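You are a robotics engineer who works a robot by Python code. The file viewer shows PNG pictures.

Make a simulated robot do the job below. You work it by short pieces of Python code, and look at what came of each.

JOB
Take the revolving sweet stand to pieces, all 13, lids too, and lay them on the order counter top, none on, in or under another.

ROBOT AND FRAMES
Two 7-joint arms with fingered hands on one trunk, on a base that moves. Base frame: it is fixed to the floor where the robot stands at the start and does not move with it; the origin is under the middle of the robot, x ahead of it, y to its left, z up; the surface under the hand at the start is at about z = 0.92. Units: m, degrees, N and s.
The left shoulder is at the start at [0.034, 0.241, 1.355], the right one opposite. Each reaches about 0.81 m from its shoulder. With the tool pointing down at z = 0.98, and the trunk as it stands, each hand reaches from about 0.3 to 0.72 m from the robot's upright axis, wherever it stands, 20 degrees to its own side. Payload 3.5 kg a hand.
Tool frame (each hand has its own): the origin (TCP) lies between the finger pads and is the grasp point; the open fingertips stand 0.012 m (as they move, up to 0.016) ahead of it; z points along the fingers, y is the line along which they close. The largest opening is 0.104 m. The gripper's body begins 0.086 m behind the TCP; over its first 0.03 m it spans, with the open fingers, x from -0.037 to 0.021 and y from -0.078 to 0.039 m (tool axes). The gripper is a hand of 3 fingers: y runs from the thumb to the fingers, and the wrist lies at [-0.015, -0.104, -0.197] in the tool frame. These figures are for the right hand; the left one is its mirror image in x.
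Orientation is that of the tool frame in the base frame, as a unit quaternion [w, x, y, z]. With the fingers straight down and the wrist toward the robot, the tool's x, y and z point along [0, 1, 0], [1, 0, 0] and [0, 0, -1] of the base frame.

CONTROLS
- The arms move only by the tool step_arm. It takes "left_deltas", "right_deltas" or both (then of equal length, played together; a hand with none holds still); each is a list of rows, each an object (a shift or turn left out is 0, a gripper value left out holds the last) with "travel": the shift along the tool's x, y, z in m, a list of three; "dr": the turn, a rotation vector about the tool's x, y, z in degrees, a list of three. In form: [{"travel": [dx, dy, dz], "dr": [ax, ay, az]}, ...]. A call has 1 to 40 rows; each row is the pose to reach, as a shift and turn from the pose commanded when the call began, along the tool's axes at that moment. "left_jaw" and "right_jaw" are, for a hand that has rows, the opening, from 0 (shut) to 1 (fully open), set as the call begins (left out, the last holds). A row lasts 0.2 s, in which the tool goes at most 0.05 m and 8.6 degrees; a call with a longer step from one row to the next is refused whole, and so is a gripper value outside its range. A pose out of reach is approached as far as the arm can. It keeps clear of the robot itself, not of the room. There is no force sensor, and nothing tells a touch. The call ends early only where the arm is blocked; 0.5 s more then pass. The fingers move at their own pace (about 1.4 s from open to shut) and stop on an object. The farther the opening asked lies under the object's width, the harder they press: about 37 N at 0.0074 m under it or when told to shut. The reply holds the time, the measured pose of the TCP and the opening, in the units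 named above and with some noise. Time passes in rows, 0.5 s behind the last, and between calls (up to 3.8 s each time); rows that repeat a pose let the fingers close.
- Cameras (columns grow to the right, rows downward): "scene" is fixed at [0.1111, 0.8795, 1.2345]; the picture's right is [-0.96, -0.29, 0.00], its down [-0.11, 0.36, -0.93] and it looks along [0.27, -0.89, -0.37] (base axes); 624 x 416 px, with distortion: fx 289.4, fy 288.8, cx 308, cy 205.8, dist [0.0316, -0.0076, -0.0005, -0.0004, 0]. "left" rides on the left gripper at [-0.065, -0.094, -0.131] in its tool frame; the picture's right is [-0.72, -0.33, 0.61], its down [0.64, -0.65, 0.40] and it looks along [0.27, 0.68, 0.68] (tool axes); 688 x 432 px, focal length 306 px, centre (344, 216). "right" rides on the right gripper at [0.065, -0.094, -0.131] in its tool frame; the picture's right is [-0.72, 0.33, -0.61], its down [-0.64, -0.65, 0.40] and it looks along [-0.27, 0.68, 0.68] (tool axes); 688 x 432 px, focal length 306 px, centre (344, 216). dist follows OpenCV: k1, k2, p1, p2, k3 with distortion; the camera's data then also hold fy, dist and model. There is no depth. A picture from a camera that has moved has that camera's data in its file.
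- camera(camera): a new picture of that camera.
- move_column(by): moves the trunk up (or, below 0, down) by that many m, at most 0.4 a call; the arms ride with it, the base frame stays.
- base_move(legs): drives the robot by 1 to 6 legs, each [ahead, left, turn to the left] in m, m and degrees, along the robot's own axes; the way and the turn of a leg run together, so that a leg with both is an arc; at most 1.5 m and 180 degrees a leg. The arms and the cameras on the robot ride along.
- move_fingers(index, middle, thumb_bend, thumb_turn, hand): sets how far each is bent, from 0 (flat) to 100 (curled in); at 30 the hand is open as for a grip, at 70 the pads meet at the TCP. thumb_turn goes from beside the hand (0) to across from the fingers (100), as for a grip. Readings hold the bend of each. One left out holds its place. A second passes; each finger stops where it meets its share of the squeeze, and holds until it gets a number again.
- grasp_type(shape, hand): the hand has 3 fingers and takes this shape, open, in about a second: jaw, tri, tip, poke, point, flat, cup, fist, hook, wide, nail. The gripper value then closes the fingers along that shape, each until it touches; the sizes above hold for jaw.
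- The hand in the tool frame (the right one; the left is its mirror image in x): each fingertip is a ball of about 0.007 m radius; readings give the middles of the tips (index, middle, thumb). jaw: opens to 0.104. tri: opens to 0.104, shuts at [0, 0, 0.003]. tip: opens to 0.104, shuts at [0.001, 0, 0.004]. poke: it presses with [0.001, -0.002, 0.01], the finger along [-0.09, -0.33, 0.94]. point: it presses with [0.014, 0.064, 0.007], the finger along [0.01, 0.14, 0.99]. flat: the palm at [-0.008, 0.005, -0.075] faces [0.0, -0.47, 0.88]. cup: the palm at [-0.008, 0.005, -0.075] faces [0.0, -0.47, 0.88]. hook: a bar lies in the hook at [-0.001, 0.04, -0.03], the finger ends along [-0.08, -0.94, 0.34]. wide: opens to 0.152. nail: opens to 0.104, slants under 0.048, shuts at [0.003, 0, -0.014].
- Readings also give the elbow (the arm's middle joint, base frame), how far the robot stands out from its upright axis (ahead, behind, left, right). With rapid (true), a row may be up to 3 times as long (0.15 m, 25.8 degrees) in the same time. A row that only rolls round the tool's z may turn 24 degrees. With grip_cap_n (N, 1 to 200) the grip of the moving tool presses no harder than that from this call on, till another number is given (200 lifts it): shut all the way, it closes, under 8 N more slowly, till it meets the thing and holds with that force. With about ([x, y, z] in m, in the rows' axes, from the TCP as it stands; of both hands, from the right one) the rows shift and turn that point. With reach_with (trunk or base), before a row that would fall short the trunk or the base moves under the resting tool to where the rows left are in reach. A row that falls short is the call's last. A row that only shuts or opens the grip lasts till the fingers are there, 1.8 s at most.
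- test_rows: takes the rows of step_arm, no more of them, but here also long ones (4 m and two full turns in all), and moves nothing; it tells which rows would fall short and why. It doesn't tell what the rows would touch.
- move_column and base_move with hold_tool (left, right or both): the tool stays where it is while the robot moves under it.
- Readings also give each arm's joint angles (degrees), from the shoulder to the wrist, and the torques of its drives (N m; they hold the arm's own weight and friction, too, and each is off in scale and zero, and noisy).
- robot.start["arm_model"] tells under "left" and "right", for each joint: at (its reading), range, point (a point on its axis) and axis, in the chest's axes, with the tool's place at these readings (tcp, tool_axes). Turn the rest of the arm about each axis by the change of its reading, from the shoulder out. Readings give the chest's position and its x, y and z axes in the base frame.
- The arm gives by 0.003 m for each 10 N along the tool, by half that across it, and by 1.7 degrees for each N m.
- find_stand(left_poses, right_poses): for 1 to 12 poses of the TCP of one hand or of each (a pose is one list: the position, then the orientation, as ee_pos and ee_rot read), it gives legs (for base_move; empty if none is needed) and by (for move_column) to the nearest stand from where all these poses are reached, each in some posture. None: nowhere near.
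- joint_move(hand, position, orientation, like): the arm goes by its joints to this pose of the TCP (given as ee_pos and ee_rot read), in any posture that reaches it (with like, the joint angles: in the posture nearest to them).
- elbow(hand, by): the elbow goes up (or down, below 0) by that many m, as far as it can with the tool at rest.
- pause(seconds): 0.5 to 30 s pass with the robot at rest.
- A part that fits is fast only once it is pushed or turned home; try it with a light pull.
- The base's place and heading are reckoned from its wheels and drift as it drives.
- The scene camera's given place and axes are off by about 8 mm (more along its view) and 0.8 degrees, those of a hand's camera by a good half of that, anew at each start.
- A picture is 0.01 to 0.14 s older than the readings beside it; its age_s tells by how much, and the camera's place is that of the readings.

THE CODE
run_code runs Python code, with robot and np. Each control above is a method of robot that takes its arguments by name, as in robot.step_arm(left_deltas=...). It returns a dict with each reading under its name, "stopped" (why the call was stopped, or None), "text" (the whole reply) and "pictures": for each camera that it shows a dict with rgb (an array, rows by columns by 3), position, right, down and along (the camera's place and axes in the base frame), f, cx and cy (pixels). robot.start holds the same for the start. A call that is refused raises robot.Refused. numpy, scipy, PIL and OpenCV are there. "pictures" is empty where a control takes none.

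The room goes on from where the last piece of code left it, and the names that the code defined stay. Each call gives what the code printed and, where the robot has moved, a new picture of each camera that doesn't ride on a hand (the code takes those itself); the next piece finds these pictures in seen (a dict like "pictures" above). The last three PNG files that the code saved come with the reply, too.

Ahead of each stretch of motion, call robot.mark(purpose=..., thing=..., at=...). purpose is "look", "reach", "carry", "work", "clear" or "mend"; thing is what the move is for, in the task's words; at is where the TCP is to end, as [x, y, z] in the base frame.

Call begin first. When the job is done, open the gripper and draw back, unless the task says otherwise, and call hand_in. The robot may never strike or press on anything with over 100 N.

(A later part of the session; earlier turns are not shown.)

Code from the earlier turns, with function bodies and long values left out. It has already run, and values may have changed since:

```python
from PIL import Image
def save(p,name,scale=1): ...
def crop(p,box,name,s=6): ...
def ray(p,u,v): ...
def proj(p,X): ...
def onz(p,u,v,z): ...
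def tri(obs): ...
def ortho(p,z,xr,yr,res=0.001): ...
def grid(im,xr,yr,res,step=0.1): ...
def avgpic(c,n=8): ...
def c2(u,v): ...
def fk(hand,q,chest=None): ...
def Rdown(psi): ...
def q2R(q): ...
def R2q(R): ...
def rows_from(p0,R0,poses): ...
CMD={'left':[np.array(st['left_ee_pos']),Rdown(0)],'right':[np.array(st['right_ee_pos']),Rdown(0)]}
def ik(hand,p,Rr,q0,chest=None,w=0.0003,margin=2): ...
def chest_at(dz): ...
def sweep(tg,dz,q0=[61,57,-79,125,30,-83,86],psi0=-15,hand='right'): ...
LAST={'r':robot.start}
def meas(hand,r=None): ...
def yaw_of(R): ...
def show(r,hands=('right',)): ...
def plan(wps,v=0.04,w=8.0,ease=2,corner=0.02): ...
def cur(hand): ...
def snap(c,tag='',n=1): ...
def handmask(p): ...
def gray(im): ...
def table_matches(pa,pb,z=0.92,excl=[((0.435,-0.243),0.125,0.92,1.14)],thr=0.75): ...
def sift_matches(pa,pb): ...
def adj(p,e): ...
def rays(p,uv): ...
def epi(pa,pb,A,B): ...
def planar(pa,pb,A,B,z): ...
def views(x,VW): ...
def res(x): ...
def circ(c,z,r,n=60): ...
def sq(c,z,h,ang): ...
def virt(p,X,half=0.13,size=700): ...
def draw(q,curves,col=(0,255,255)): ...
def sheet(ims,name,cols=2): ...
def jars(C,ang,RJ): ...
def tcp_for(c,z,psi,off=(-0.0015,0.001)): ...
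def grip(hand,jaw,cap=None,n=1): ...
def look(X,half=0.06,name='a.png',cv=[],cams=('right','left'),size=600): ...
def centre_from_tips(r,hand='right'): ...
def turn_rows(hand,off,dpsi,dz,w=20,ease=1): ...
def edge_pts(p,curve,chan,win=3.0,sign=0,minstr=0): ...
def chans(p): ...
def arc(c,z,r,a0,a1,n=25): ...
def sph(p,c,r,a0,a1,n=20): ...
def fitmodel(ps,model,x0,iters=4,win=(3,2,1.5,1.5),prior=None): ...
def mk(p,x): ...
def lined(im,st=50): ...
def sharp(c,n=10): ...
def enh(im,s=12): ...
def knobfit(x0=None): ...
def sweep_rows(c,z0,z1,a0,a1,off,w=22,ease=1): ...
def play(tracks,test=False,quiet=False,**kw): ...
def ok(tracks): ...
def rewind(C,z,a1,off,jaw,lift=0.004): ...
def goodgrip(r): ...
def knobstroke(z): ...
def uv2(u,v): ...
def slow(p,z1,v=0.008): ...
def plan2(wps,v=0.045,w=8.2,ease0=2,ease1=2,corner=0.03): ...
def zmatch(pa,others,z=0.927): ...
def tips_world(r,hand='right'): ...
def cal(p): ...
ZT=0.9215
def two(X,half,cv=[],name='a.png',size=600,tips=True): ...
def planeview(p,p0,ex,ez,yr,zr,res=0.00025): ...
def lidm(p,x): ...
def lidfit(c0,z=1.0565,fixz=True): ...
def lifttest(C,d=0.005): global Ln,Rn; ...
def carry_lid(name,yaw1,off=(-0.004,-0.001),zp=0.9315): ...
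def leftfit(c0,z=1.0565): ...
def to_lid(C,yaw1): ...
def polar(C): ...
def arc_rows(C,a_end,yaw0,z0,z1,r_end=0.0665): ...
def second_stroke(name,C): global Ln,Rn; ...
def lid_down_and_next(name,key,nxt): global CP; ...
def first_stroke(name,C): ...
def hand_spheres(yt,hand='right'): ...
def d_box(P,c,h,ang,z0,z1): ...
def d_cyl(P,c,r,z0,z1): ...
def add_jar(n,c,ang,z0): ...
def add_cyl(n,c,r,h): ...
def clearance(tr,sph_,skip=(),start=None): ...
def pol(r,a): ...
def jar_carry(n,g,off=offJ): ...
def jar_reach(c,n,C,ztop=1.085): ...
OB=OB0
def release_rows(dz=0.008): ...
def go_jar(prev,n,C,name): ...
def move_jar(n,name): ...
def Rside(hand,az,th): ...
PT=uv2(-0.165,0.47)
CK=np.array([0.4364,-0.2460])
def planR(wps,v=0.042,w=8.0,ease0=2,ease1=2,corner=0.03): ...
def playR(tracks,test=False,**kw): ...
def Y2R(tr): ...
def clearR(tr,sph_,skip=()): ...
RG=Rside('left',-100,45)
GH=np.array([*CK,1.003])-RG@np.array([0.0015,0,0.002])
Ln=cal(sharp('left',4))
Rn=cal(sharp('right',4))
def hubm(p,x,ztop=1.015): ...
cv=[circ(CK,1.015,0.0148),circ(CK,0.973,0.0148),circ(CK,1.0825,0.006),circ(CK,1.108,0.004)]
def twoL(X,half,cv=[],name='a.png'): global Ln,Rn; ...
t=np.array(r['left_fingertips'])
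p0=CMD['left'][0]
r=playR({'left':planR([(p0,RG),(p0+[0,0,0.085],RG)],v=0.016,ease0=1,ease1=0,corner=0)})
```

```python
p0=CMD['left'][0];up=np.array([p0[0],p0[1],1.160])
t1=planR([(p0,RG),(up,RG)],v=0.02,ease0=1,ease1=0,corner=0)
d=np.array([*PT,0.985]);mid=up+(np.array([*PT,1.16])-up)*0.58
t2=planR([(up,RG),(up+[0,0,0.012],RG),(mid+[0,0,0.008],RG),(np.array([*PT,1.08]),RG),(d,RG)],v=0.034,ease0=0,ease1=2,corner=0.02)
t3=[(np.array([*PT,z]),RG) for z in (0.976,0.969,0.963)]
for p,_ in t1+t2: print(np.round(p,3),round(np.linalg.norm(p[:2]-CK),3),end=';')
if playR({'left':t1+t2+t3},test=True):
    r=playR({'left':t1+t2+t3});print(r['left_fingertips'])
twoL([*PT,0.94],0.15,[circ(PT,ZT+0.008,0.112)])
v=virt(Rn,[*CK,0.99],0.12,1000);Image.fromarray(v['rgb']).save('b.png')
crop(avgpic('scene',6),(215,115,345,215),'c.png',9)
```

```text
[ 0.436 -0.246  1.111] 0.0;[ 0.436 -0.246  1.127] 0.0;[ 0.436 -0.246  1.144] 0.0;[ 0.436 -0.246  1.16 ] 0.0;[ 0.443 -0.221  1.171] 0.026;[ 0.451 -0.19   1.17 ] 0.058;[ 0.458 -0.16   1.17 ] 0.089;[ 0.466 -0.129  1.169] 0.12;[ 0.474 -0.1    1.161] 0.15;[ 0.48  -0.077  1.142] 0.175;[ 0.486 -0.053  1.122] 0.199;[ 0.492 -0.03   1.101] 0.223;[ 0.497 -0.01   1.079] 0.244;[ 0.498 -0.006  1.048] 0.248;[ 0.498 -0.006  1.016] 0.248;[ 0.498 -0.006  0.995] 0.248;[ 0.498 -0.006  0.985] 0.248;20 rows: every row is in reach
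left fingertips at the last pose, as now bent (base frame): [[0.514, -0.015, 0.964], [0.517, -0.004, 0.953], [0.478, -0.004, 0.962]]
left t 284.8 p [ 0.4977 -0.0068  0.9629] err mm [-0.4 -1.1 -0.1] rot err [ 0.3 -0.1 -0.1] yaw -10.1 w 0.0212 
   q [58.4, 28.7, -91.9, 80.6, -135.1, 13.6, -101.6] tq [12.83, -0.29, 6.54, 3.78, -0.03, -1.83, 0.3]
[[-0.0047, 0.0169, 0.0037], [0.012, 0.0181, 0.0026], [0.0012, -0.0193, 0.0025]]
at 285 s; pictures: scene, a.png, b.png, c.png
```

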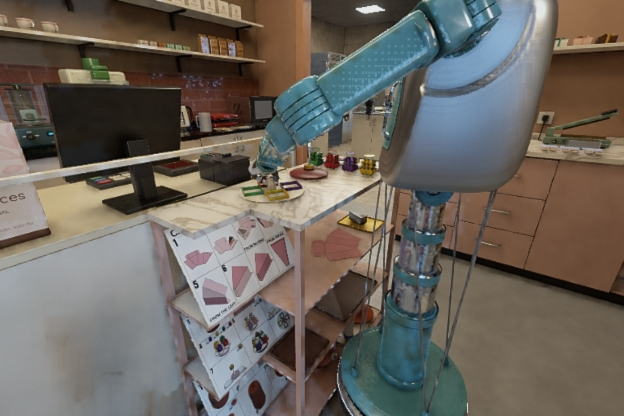

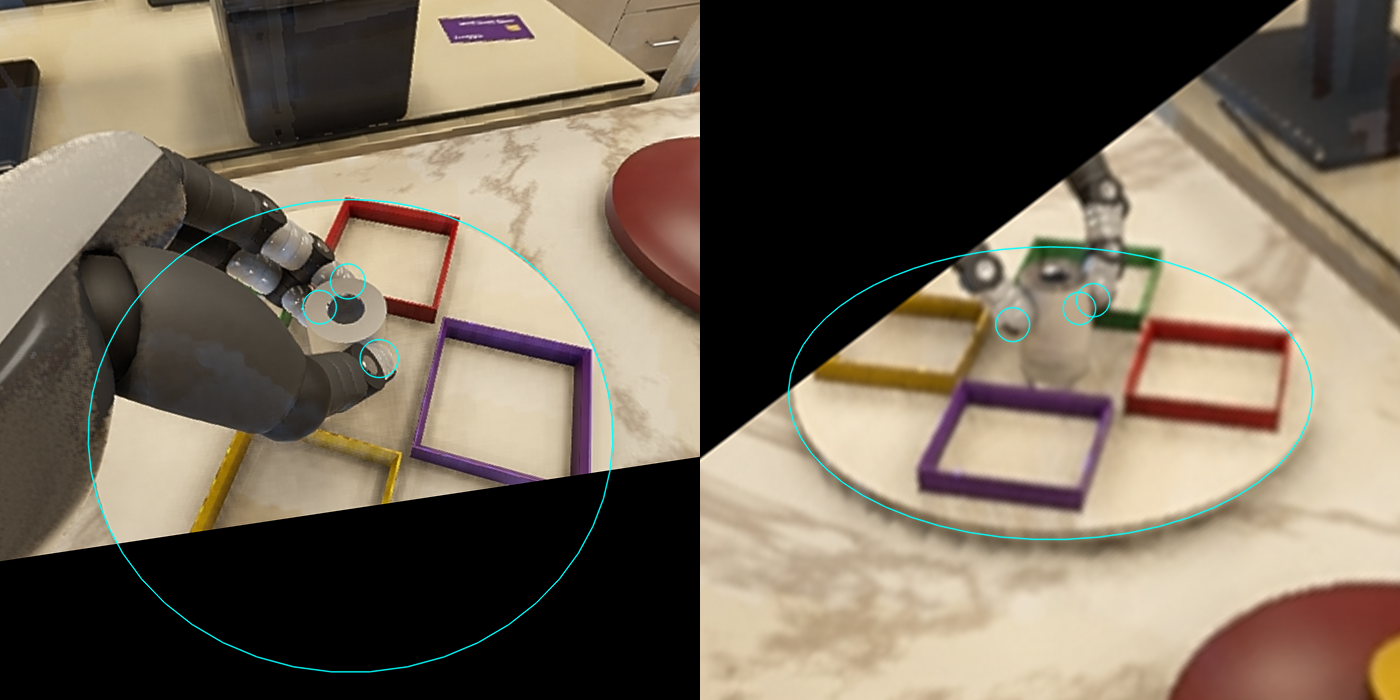

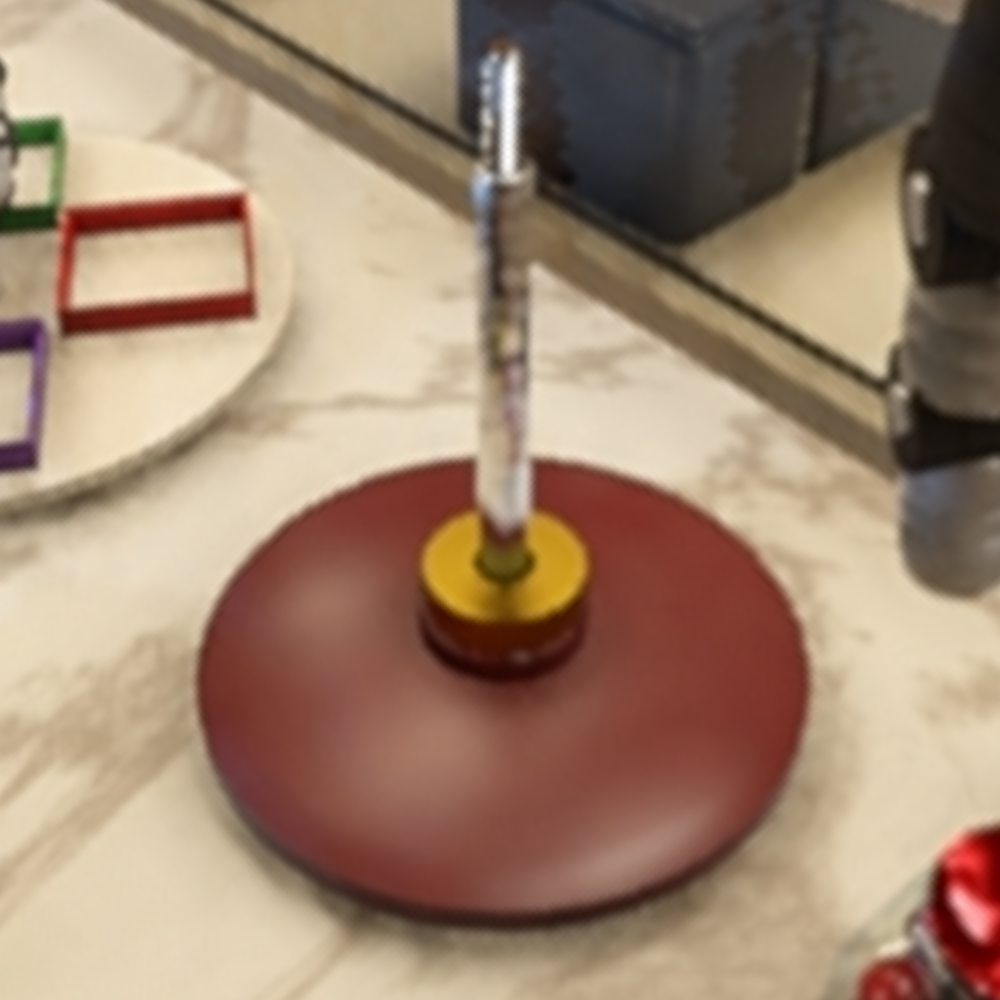

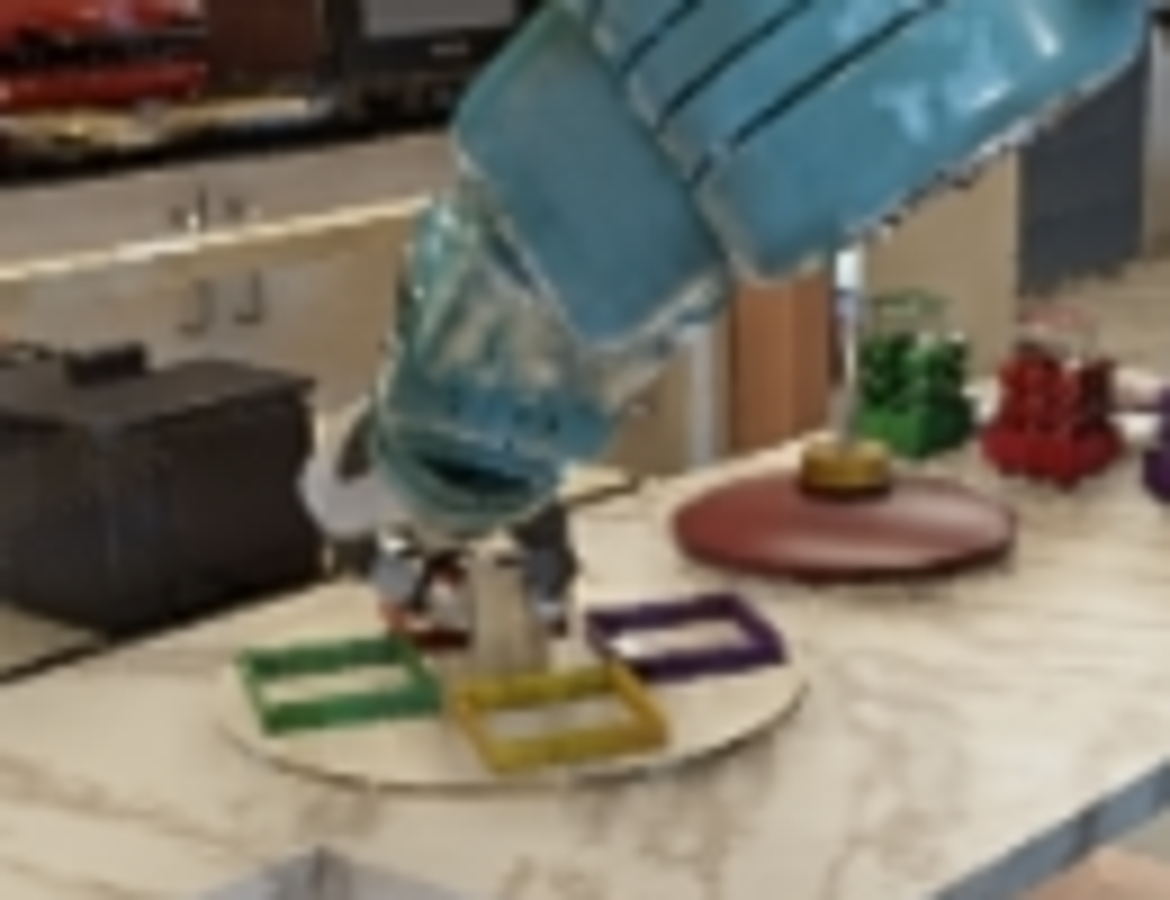

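```python
r=playR({'left':[(np.array([*PT,z]),RG) for z in (0.960,0.958)]});print(r['left_fingertips'])
Ln=cal(sharp('left',3));Rn=cal(sharp('right',6))
cv=[circ(CK,0.968,0.02),circ(CK,0.956,0.02),circ(CK,0.930,0.0765),circ(CK,0.9215,0.0765)]
sheet([draw(virt(Rn,[*CK,0.955],0.085,750),cv),draw(virt(Ln,[*CK,0.955],0.085,750),cv)],'a.png')
```

```text
left t 285.5 p [ 0.4984 -0.0061  0.9596] err mm [ 0.3 -0.4  1.6] rot err [-0.2  0.  -0. ] yaw -10.0 w 0.0212 
   q [58.5, 28.4, -92.8, 79.5, -134.1, 12.0, -102.0] tq [12.09, 0.82, 4.57, 3.26, 0.12, -1.27, 0.16]
[[-0.0047, 0.0169, 0.0037], [0.012, 0.0181, 0.0026], [0.0011, -0.0197, 0.0014]]
at 286 s; pictures: scene, a.png
```

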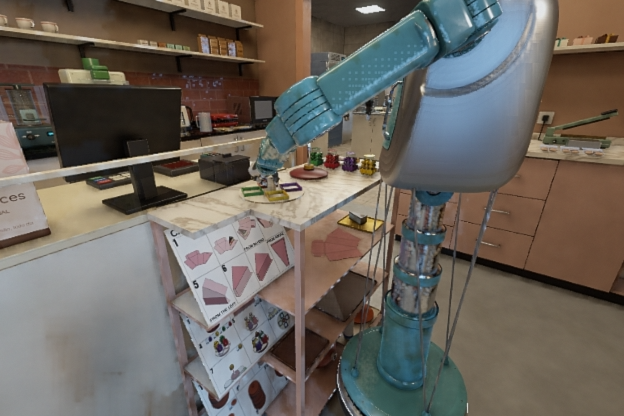

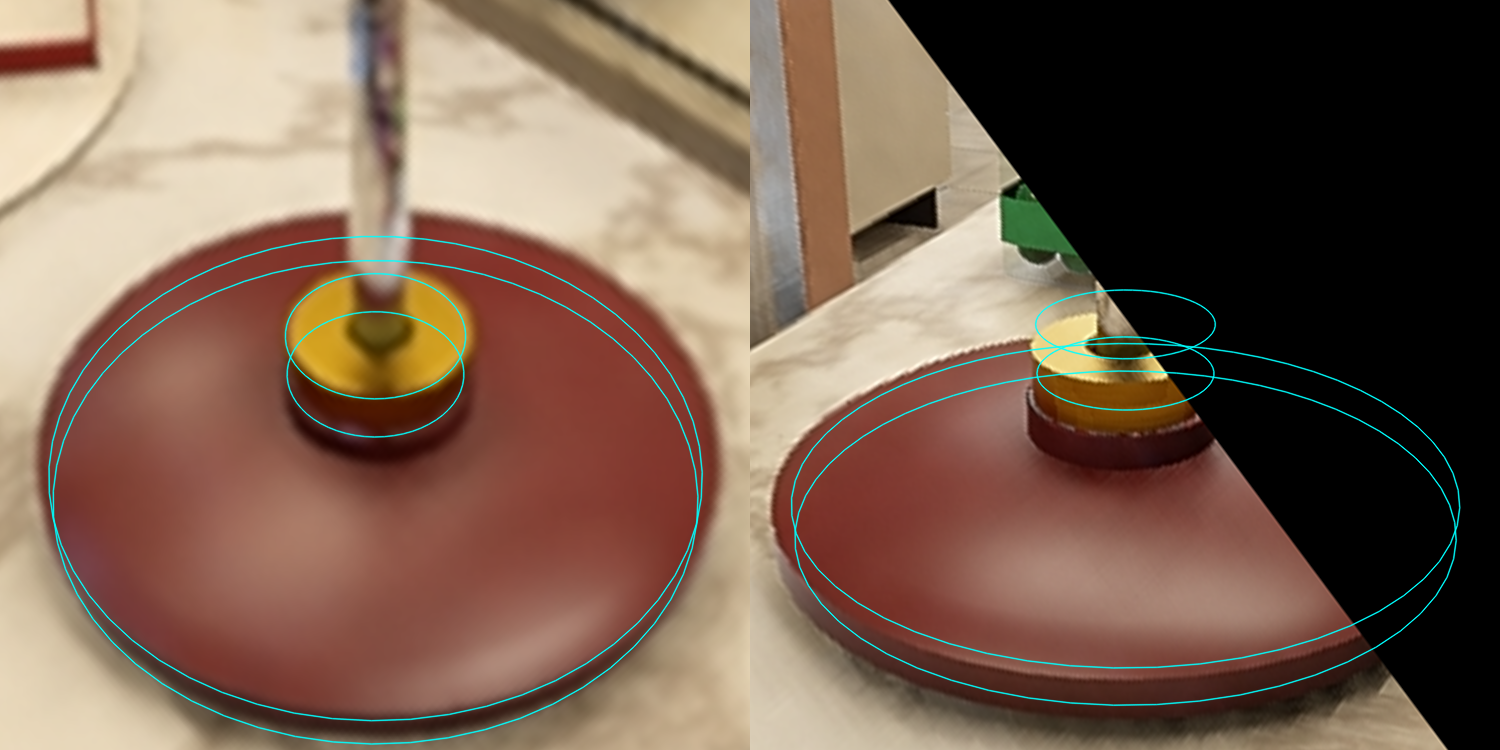

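```python
OB.pop('hub');OB.pop('plate')
OB['tray']=lambda P:np.minimum(d_cyl(P,PT,0.112,ZT,ZT+0.017),d_cyl(P,PT,0.015,ZT,ZT+0.048))
OB['foot']=lambda P:np.minimum(np.minimum(d_cyl(P,CK,0.08,ZT,0.934),d_cyl(P,CK,0.05,ZT,0.942)),d_cyl(P,CK,0.022,ZT,0.955))
OB['ring']=lambda P:d_cyl(P,CK,0.021,0.955,0.9675)
RG2=Rside('left',-105,60)
GR=np.array([*CK,0.9612])-RG2@np.array([0.002,0,0.0035]);print(GR)
print('tips z',[(GR+RG2@np.array(t))[2] for t in ([-0.0055,0.02,0.004],[0.011,0.02,0.0035],[0,-0.02,0.003])])
p0=CMD['left'][0]
relL=[(p0,RG),(p0+[0,0,0.0012],RG),(p0+[0,0,0.006],RG)]
pre=GR-RG2[:,2]*0.055
a=planR([relL[-1],(p0+[0,0.012,0.06],RG),(GR-RG2[:,2]*0.11+[0,0.02,0],RG2),(pre,RG2)],ease0=1,ease1=2)
b=planR([(pre,RG2),(GR,RG2)],v=0.022,ease0=1,ease1=2,corner=0)
clearR(relL+a+b,hand_spheres(0.036,'left'))
PR=uv2(0.0,0.33)
cc=planR([(GR,RG2),(GR+[0,0,0.175],RG2),(np.array([*PR,1.10]),RG2),(np.array([*PR,0.938]),RG2)],v=0.049,ease0=0,ease1=0)
print(len(relL+a+b+cc));playR({'left':relL+a+b+cc},test=True)
```

```text
[ 0.4364 -0.246   0.9652]
tips z [np.float64(0.9645169872981079), np.float64(0.9567000000000001), np.float64(0.9626330127018923)]
  clear mm: {'tray': (1, 0, 5), 'ring': (5, 15.5, 10), 'foot': (6, 16, 5), 'table': (18, 0, 5), 'post': (20, 15.5, 10)}
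28
28 rows: left hand would fall short: row 27, 28 (row 27: joint 5 at its end (1 is at the shoulder); short by 0.042 m and 0.0 degrees; another posture of the arm reaches the last pose; with reach_with the robot looks for a place from which the rows are in reach)
left fingertips at the last pose, as now bent (base frame): [[0.325, -0.124, 0.937], [0.33, -0.109, 0.93], [0.291, -0.108, 0.936]]
at 286 s; pictures: scene
```

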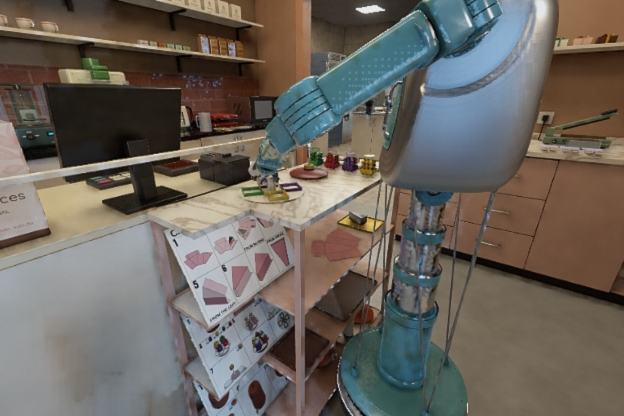

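```python
robot.mark(purpose='clear',thing='revolving tray of the sweet stand',at=[float(x) for x in a[1][0]])
r=playR({'left':relL+a[:2]},left_jaw=0.57)
robot.mark(purpose='reach',thing='brass ring of the sweet stand',at=[float(x) for x in GR])
r=playR({'left':a[2:]+b});print(r['left_fingertips'])
cv=[circ(CK,0.9675,0.021),circ(CK,0.955,0.021)]
twoL([*CK,0.965],0.06,cv);save(Ln,'b.png',2)
```

```text
left t 288.2 p [ 0.4932 -0.0081  1.0191] err mm [-1.1  0.6  0. ] rot err [ 0.1 -0.2  0.2] yaw -10.2 w 0.0597 
   q [63.3, 32.7, -90.3, 91.4, -135.8, 22.1, -97.8] tq [12.79, 0.27, 5.29, 2.36, -0.02, -1.33, 0.07]
left t 291.0 p [ 0.4376 -0.2467  0.9646] err mm [ 1.2 -0.7 -0.6] rot err [0.  0.  0.3] yaw -14.7 w 0.0597 
   q [59.9, -14.0, -95.1, 56.6, -150.8, 37.9, -90.0] tq [10.78, -5.6, 3.92, 3.4, -0.26, -0.89, 0.11]
[[-0.0059, 0.0355, 0.0043], [0.0109, 0.0361, 0.0043], [0.0001, -0.0385, 0.003]]
at 291 s; pictures: scene, a.png, b.png
```

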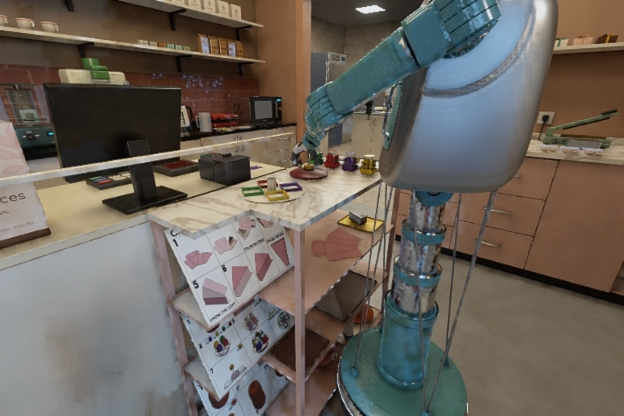

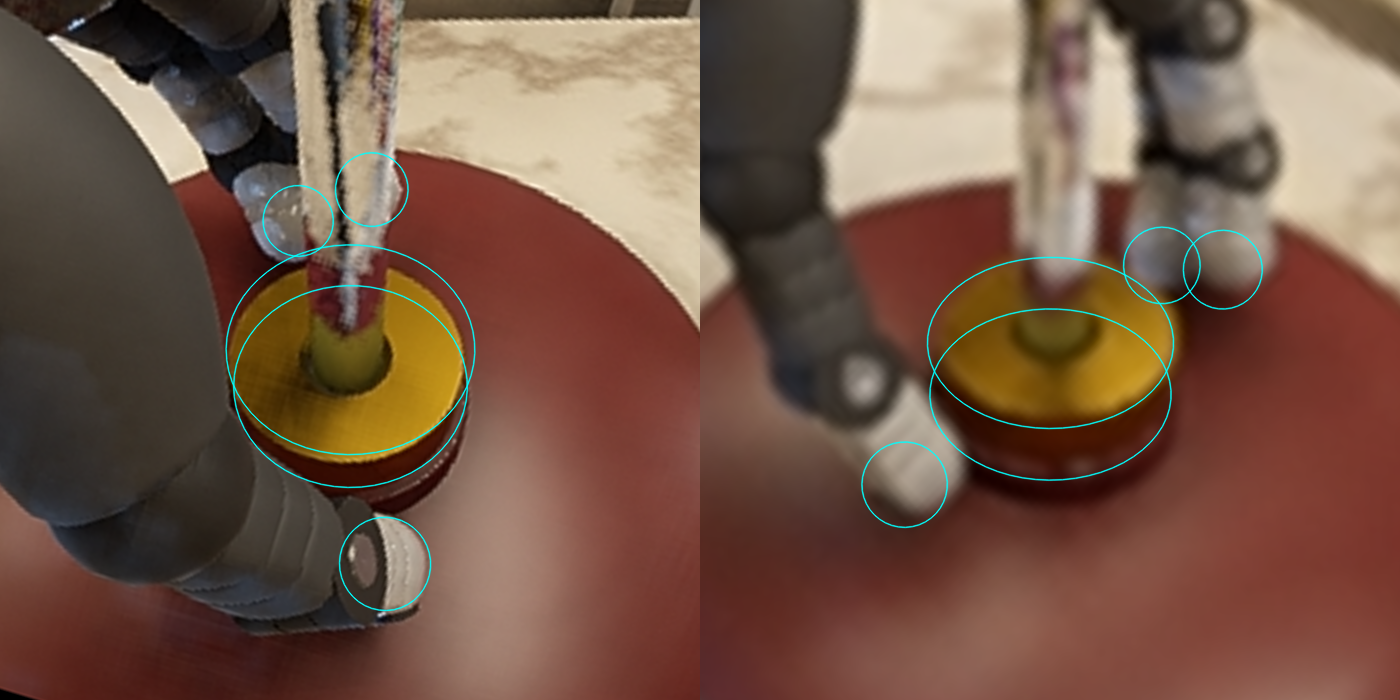

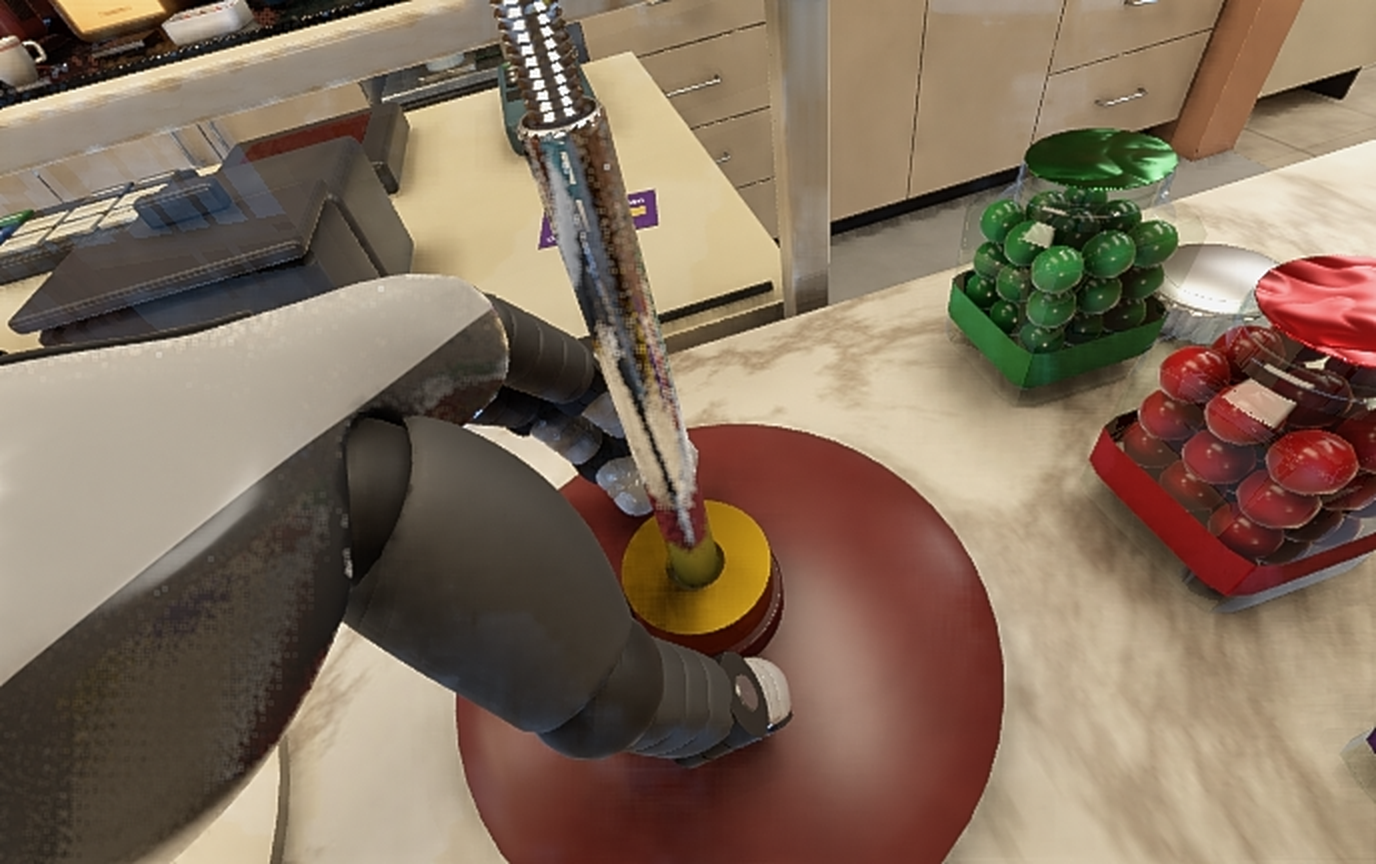

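```python
robot.mark(purpose='carry',thing='brass ring of the sweet stand',at=[*map(float,PR),0.938])
r=playR({'left':[tuple(CMD['left'])]*2},left_jaw=0.0,grip_cap_n=15);print(r['left_fingertips'])
if 0.028<r['left_width']<0.045:
    p0=CMD['left'][0]
    r=playR({'left':[(p0+[0,0,d],RG2) for d in (0.002,0.005,0.010)]});print(r['left_fingertips'])
twoL([*CK,0.965],0.06,cv)
```

```text
left t 293.0 p [ 0.4377 -0.2469  0.9647] err mm [ 1.3 -0.9 -0.5] rot err [-0.1 -0.1  0.3] yaw -14.7 w 0.0321 
   q [59.9, -14.0, -95.1, 56.7, -150.9, 37.9, -89.9] tq [11.07, -5.57, 3.59, 3.1, 0.0, -0.74, 0.04]
[[-0.0069, 0.0209, 0.004], [0.0108, 0.0231, 0.0038], [-0.0005, -0.026, 0.0035]]
left t 294.0 p [ 0.4365 -0.2463  0.9752] err mm [ 0.1 -0.3 -0. ] rot err [0.  0.  0.3] yaw -14.7 w 0.0313 
   q [60.9, -13.2, -94.6, 59.2, -150.3, 39.7, -89.6] tq [12.9, -3.74, 4.73, 2.76, -0.36, -0.59, 0.03]
[[-0.0062, 0.0212, 0.0038], [0.0106, 0.0207, 0.0045], [0.0002, -0.0249, 0.0033]]
at 294 s; pictures: scene, a.png
```

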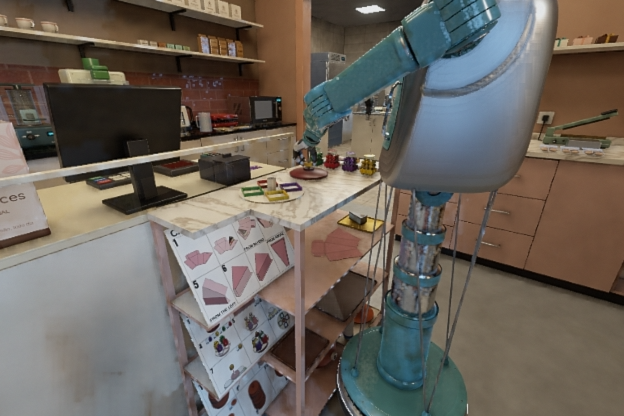

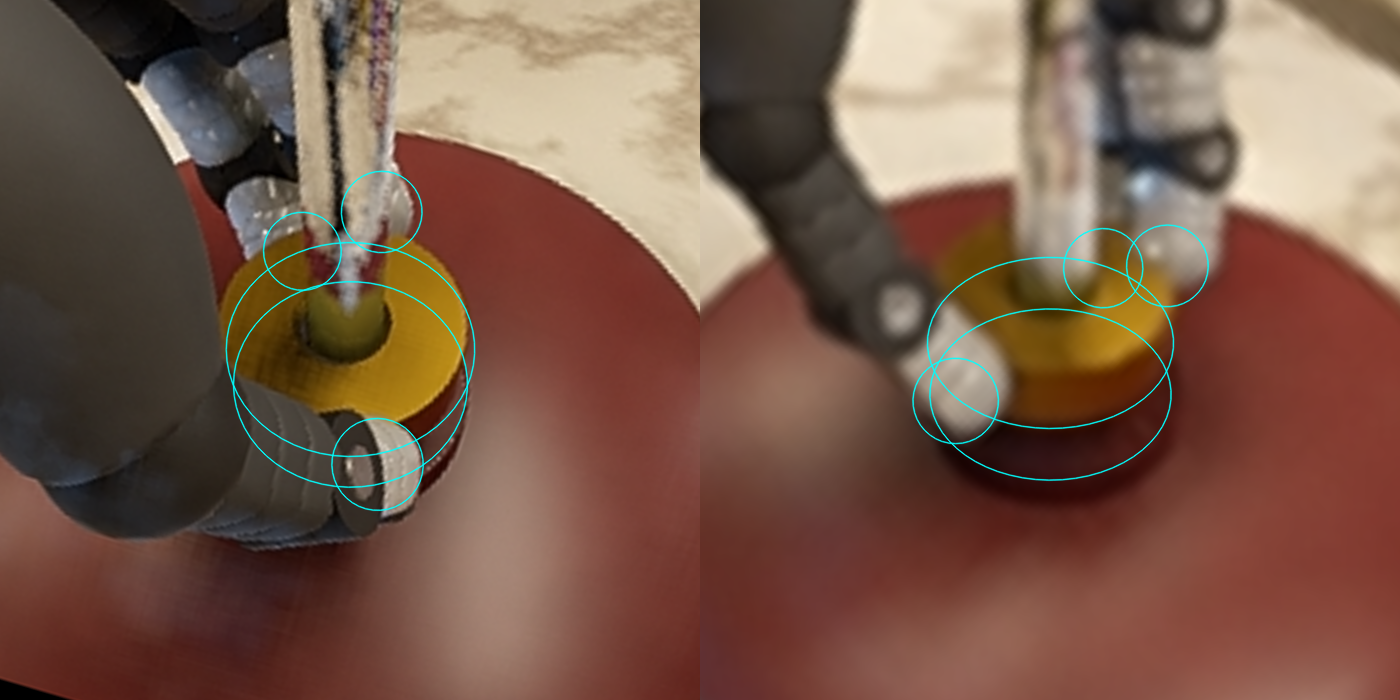

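```python
p0=CMD['left'][0];up=np.array([p0[0],p0[1],1.133])
t1=planR([(p0,RG2),(up,RG2)],v=0.018,ease0=1,ease1=0,corner=0)
best=None
for (u_,v_) in ((-0.02,0.33),(-0.08,0.32)):
  for az in (-120,-135,-150):
    PRc=uv2(u_,v_);R3=Rside('left',az,60);Rm_=Rside('left',(az-105)/2,60)
    t2=planR([(up,RG2),(up+[0,0,0.01],RG2),(np.array([*(0.55*up[:2]+0.45*PRc),1.13]),Rm_),(np.array([*PRc,1.03]),R3),(np.array([*PRc,0.958]),R3)],v=0.036,ease0=0,ease1=2,corner=0.02)
    t3=[(np.array([*PRc,z]),R3) for z in (0.950,0.943,0.938)]
    print(u_,v_,az,end=' ')
    if playR({'left':t1+t2+t3},test=True) and best is None: best=(PRc,az,R3,t2,t3);clearR(t2+t3,hand_spheres(0.034,'left'),skip=('ring',))
```

```text
-0.02 0.33 -120 23 rows: every row is in reach
left fingertips at the last pose, as now bent (base frame): [[0.332, -0.111, 0.938], [0.339, -0.098, 0.929], [0.295, -0.083, 0.936]]
  clear mm: {'table': (0, 12, 5), 'post': (21, 0, 5)}
-0.02 0.33 -135 23 rows: every row is in reach
left fingertips at the last pose, as now bent (base frame): [[0.327, -0.114, 0.938], [0.337, -0.104, 0.929], [0.298, -0.078, 0.936]]
-0.02 0.33 -150 23 rows: every row is in reach
left fingertips at the last pose, as now bent (base frame): [[0.321, -0.116, 0.938], [0.334, -0.109, 0.929], [0.303, -0.073, 0.936]]
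-0.08 0.32 -120 24 rows: every row is in reach
left fingertips at the last pose, as now bent (base frame): [[0.343, -0.051, 0.938], [0.35, -0.039, 0.929], [0.306, -0.023, 0.936]]
-0.08 0.32 -135 24 rows: every row is in reach
left fingertips at the last pose, as now bent (base frame): [[0.338, -0.055, 0.938], [0.348, -0.044, 0.929], [0.309, -0.018, 0.936]]
-0.08 0.32 -150 24 rows: every row is in reach
left fingertips at the last pose, as now bent (base frame): [[0.332, -0.056, 0.938], [0.345, -0.049, 0.929], [0.314, -0.014, 0.936]]
at 294 s; pictures: scene
```

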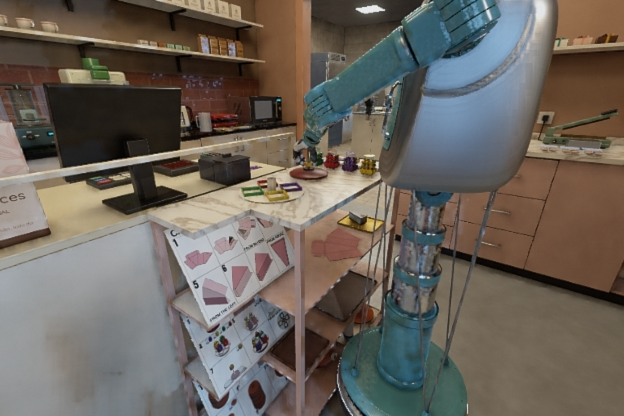

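```python
PR,az,R3,t2,t3=best
robot.mark(purpose='carry',thing='brass ring of the sweet stand',at=[*map(float,PR),0.938])
r=playR({'left':t1});print(r['left_fingertips'])
Ln=cal(sharp('left',3));Rn=cal(sharp('right',3))
sheet([virt(q,[*CK,1.115],0.06,600)['rgb'] for q in (Ln,Rn)],'b.png')
if not r['stopped'] and 0.028<r['left_width']<0.04 and abs(r['left_ee_pos'][2]-1.133)<0.003:
    r=playR({'left':t2+t3});print(r['left_fingertips'])
    twoL([*PR,0.935],0.06,[circ(PR,ZT,0.02)])
```

```text
left t 296.5 p [ 0.4374 -0.2458  1.1316] err mm [ 1.   0.2 -1.4] rot err [0.1 0.1 0.4] yaw -14.6 w 0.0311 
   q [78.6, -9.1, -87.5, 77.6, -135.9, 56.7, -88.9] tq [13.33, -2.9, 6.21, 1.8, -0.35, -1.22, 0.12]
[[-0.0062, 0.0212, 0.0038], [0.0106, 0.0207, 0.0045], [0.0012, -0.0252, 0.0033]]
left t 299.6 p [ 0.3165 -0.0947  0.9389] err mm [-0.4 -0.6  0.9] rot err [0.2 0.  0.2] yaw -29.8 w 0.0304 
   q [55.3, 20.8, -101.1, 103.3, -162.0, 38.8, -90.8] tq [9.54, -1.64, 5.05, 4.98, -0.38, -1.14, 0.17]
[[-0.0076, 0.0202, 0.0038], [0.0106, 0.0207, 0.0045], [-0.0004, -0.0249, 0.0032]]
at 300 s; pictures: scene, b.png, a.png
```

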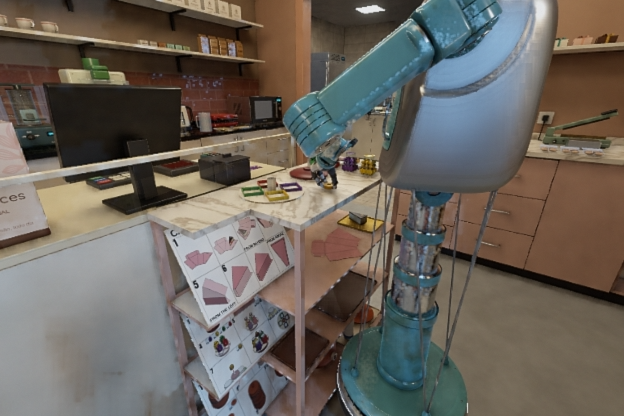

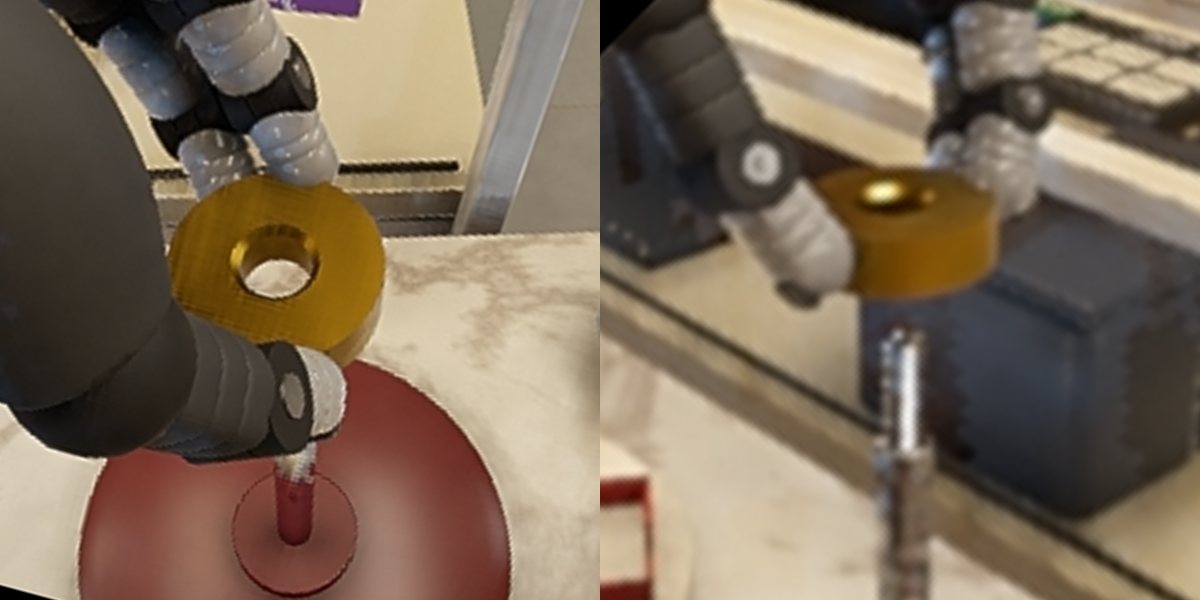

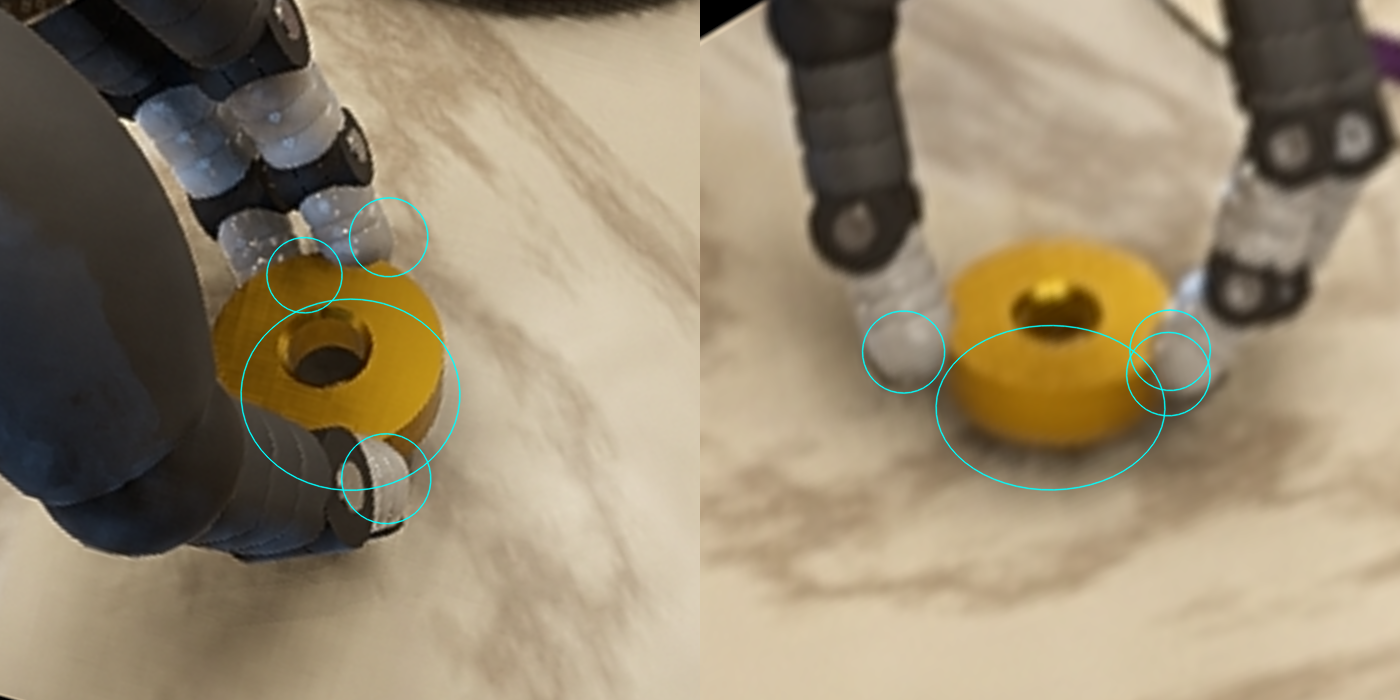

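```python
r=playR({'left':[(np.array([*PR,0.9358]),R3)]})
p0=CMD['left'][0];endL=np.array([0.35,0.03,1.16]);R4=Rside('left',-125,70)
out=[(p0,R3),(p0,R3),(p0+[0,0,0.006],R3)]+planR([(p0+[0,0,0.006],R3),(p0+[0.005,0.01,0.08],R3),(endL,R4)],ease0=1,ease1=2)
clearR(out,hand_spheres(0.045,'left'),skip=('ring','table'))
robot.mark(purpose='clear',thing='brass ring of the sweet stand',at=[float(x) for x in endL])
if playR({'left':out},test=True):
    r=playR({'left':out},left_jaw=1.0)
Ln=cal(sharp('left',4));Rn=cal(sharp('right',4))
save(Ln,'a.png',2);save(Rn,'b.png',2);crop(avgpic('scene',6),(215,125,395,225),'c.png',8)
```

```text
left t 300.1 p [ 0.3174 -0.0938  0.9384] err mm [0.5 0.3 2.6] rot err [0.2 0.  0.2] yaw -29.8 w 0.0306 
   q [55.2, 20.8, -101.1, 103.1, -162.1, 38.7, -90.8] tq [9.06, -1.29, 4.52, 4.44, -0.25, -0.84, 0.14]
  clear mm: {}
11 rows: every row is in reach
left fingertips at the last pose, as now bent (base frame): [[0.363, 0.011, 1.159], [0.372, 0.025, 1.153], [0.329, 0.042, 1.158]]
left t 304.2 p [0.3508 0.0273 1.16  ] err mm [ 0.8 -2.7  0. ] rot err [ 0.1  0.1 -0. ] yaw -35.0 w 0.1038 
   q [93.9, 44.1, -96.9, 131.0, -116.3, 49.6, -111.6] tq [10.48, -0.4, 5.41, 0.16, -0.2, -0.85, 0.14]
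at 304 s; pictures: scene, a.png, b.png, c.png
```

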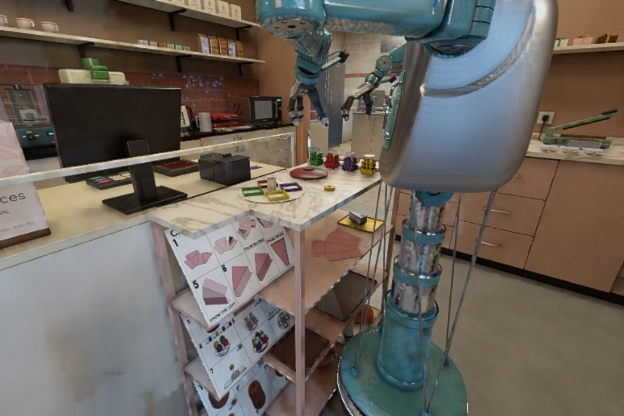

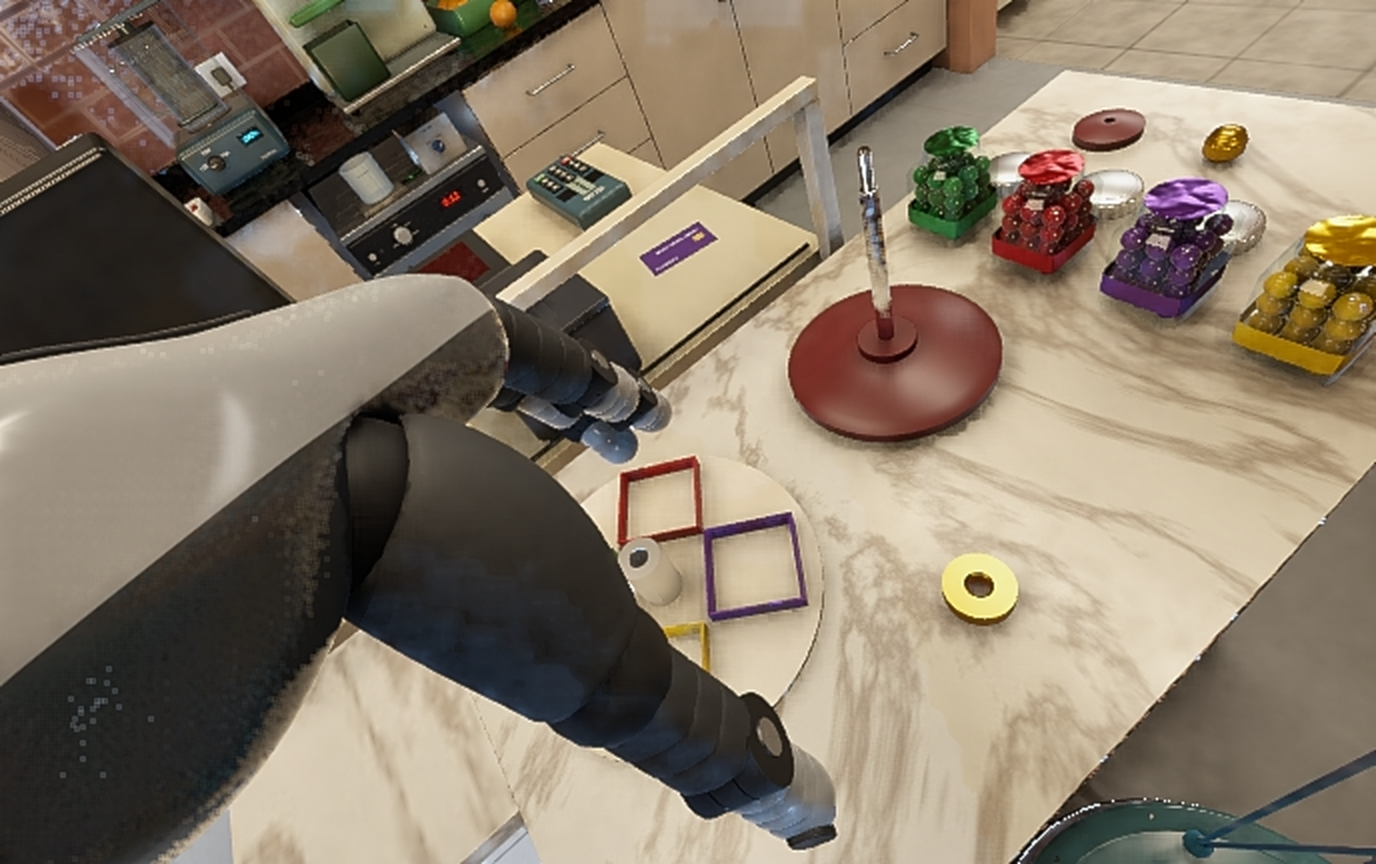

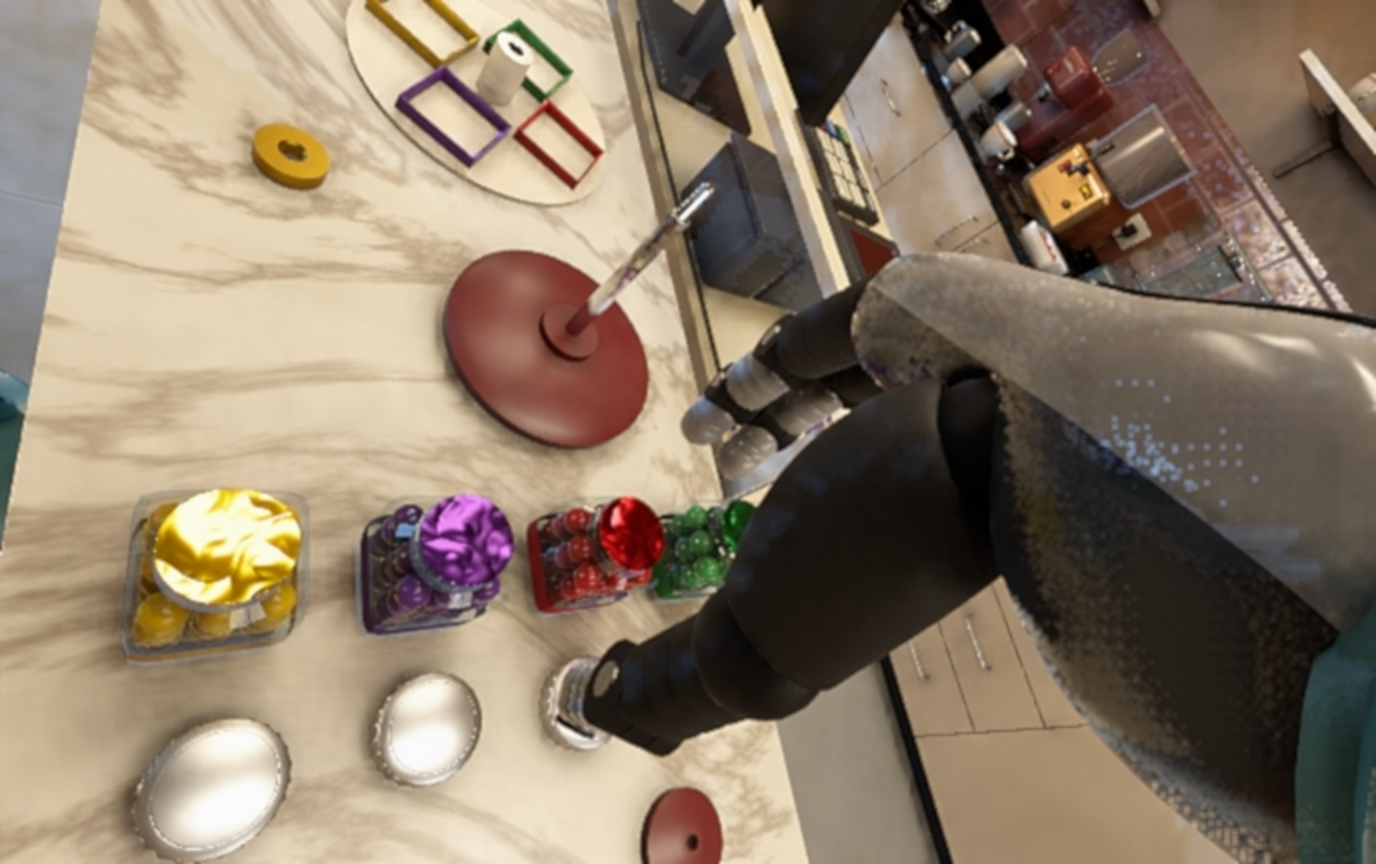

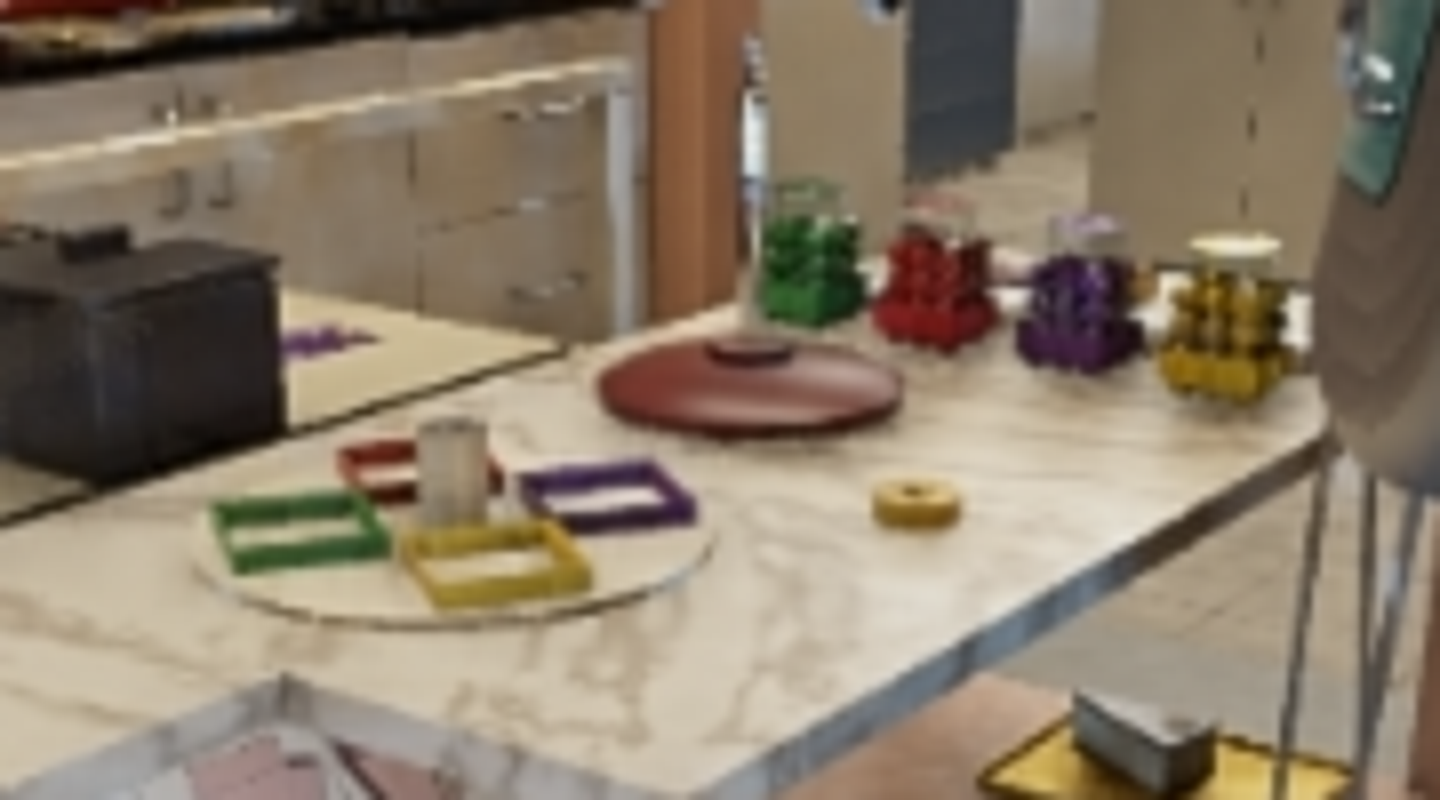

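```python
from PIL import Image
for c in ["scene","left","right"]:
    r = robot.camera(camera=c)
    im = Image.fromarray(np.asarray(r["pictures"][c]["rgb"]).astype(np.uint8))
    im = im.resize((im.width*2, im.height*2), Image.LANCZOS)
    im.save(f"final_{c}.png")
print(r["text"][:1500])
```

```text
taken
at 304 s; pictures: final_scene.png, final_left.png, final_right.png
```

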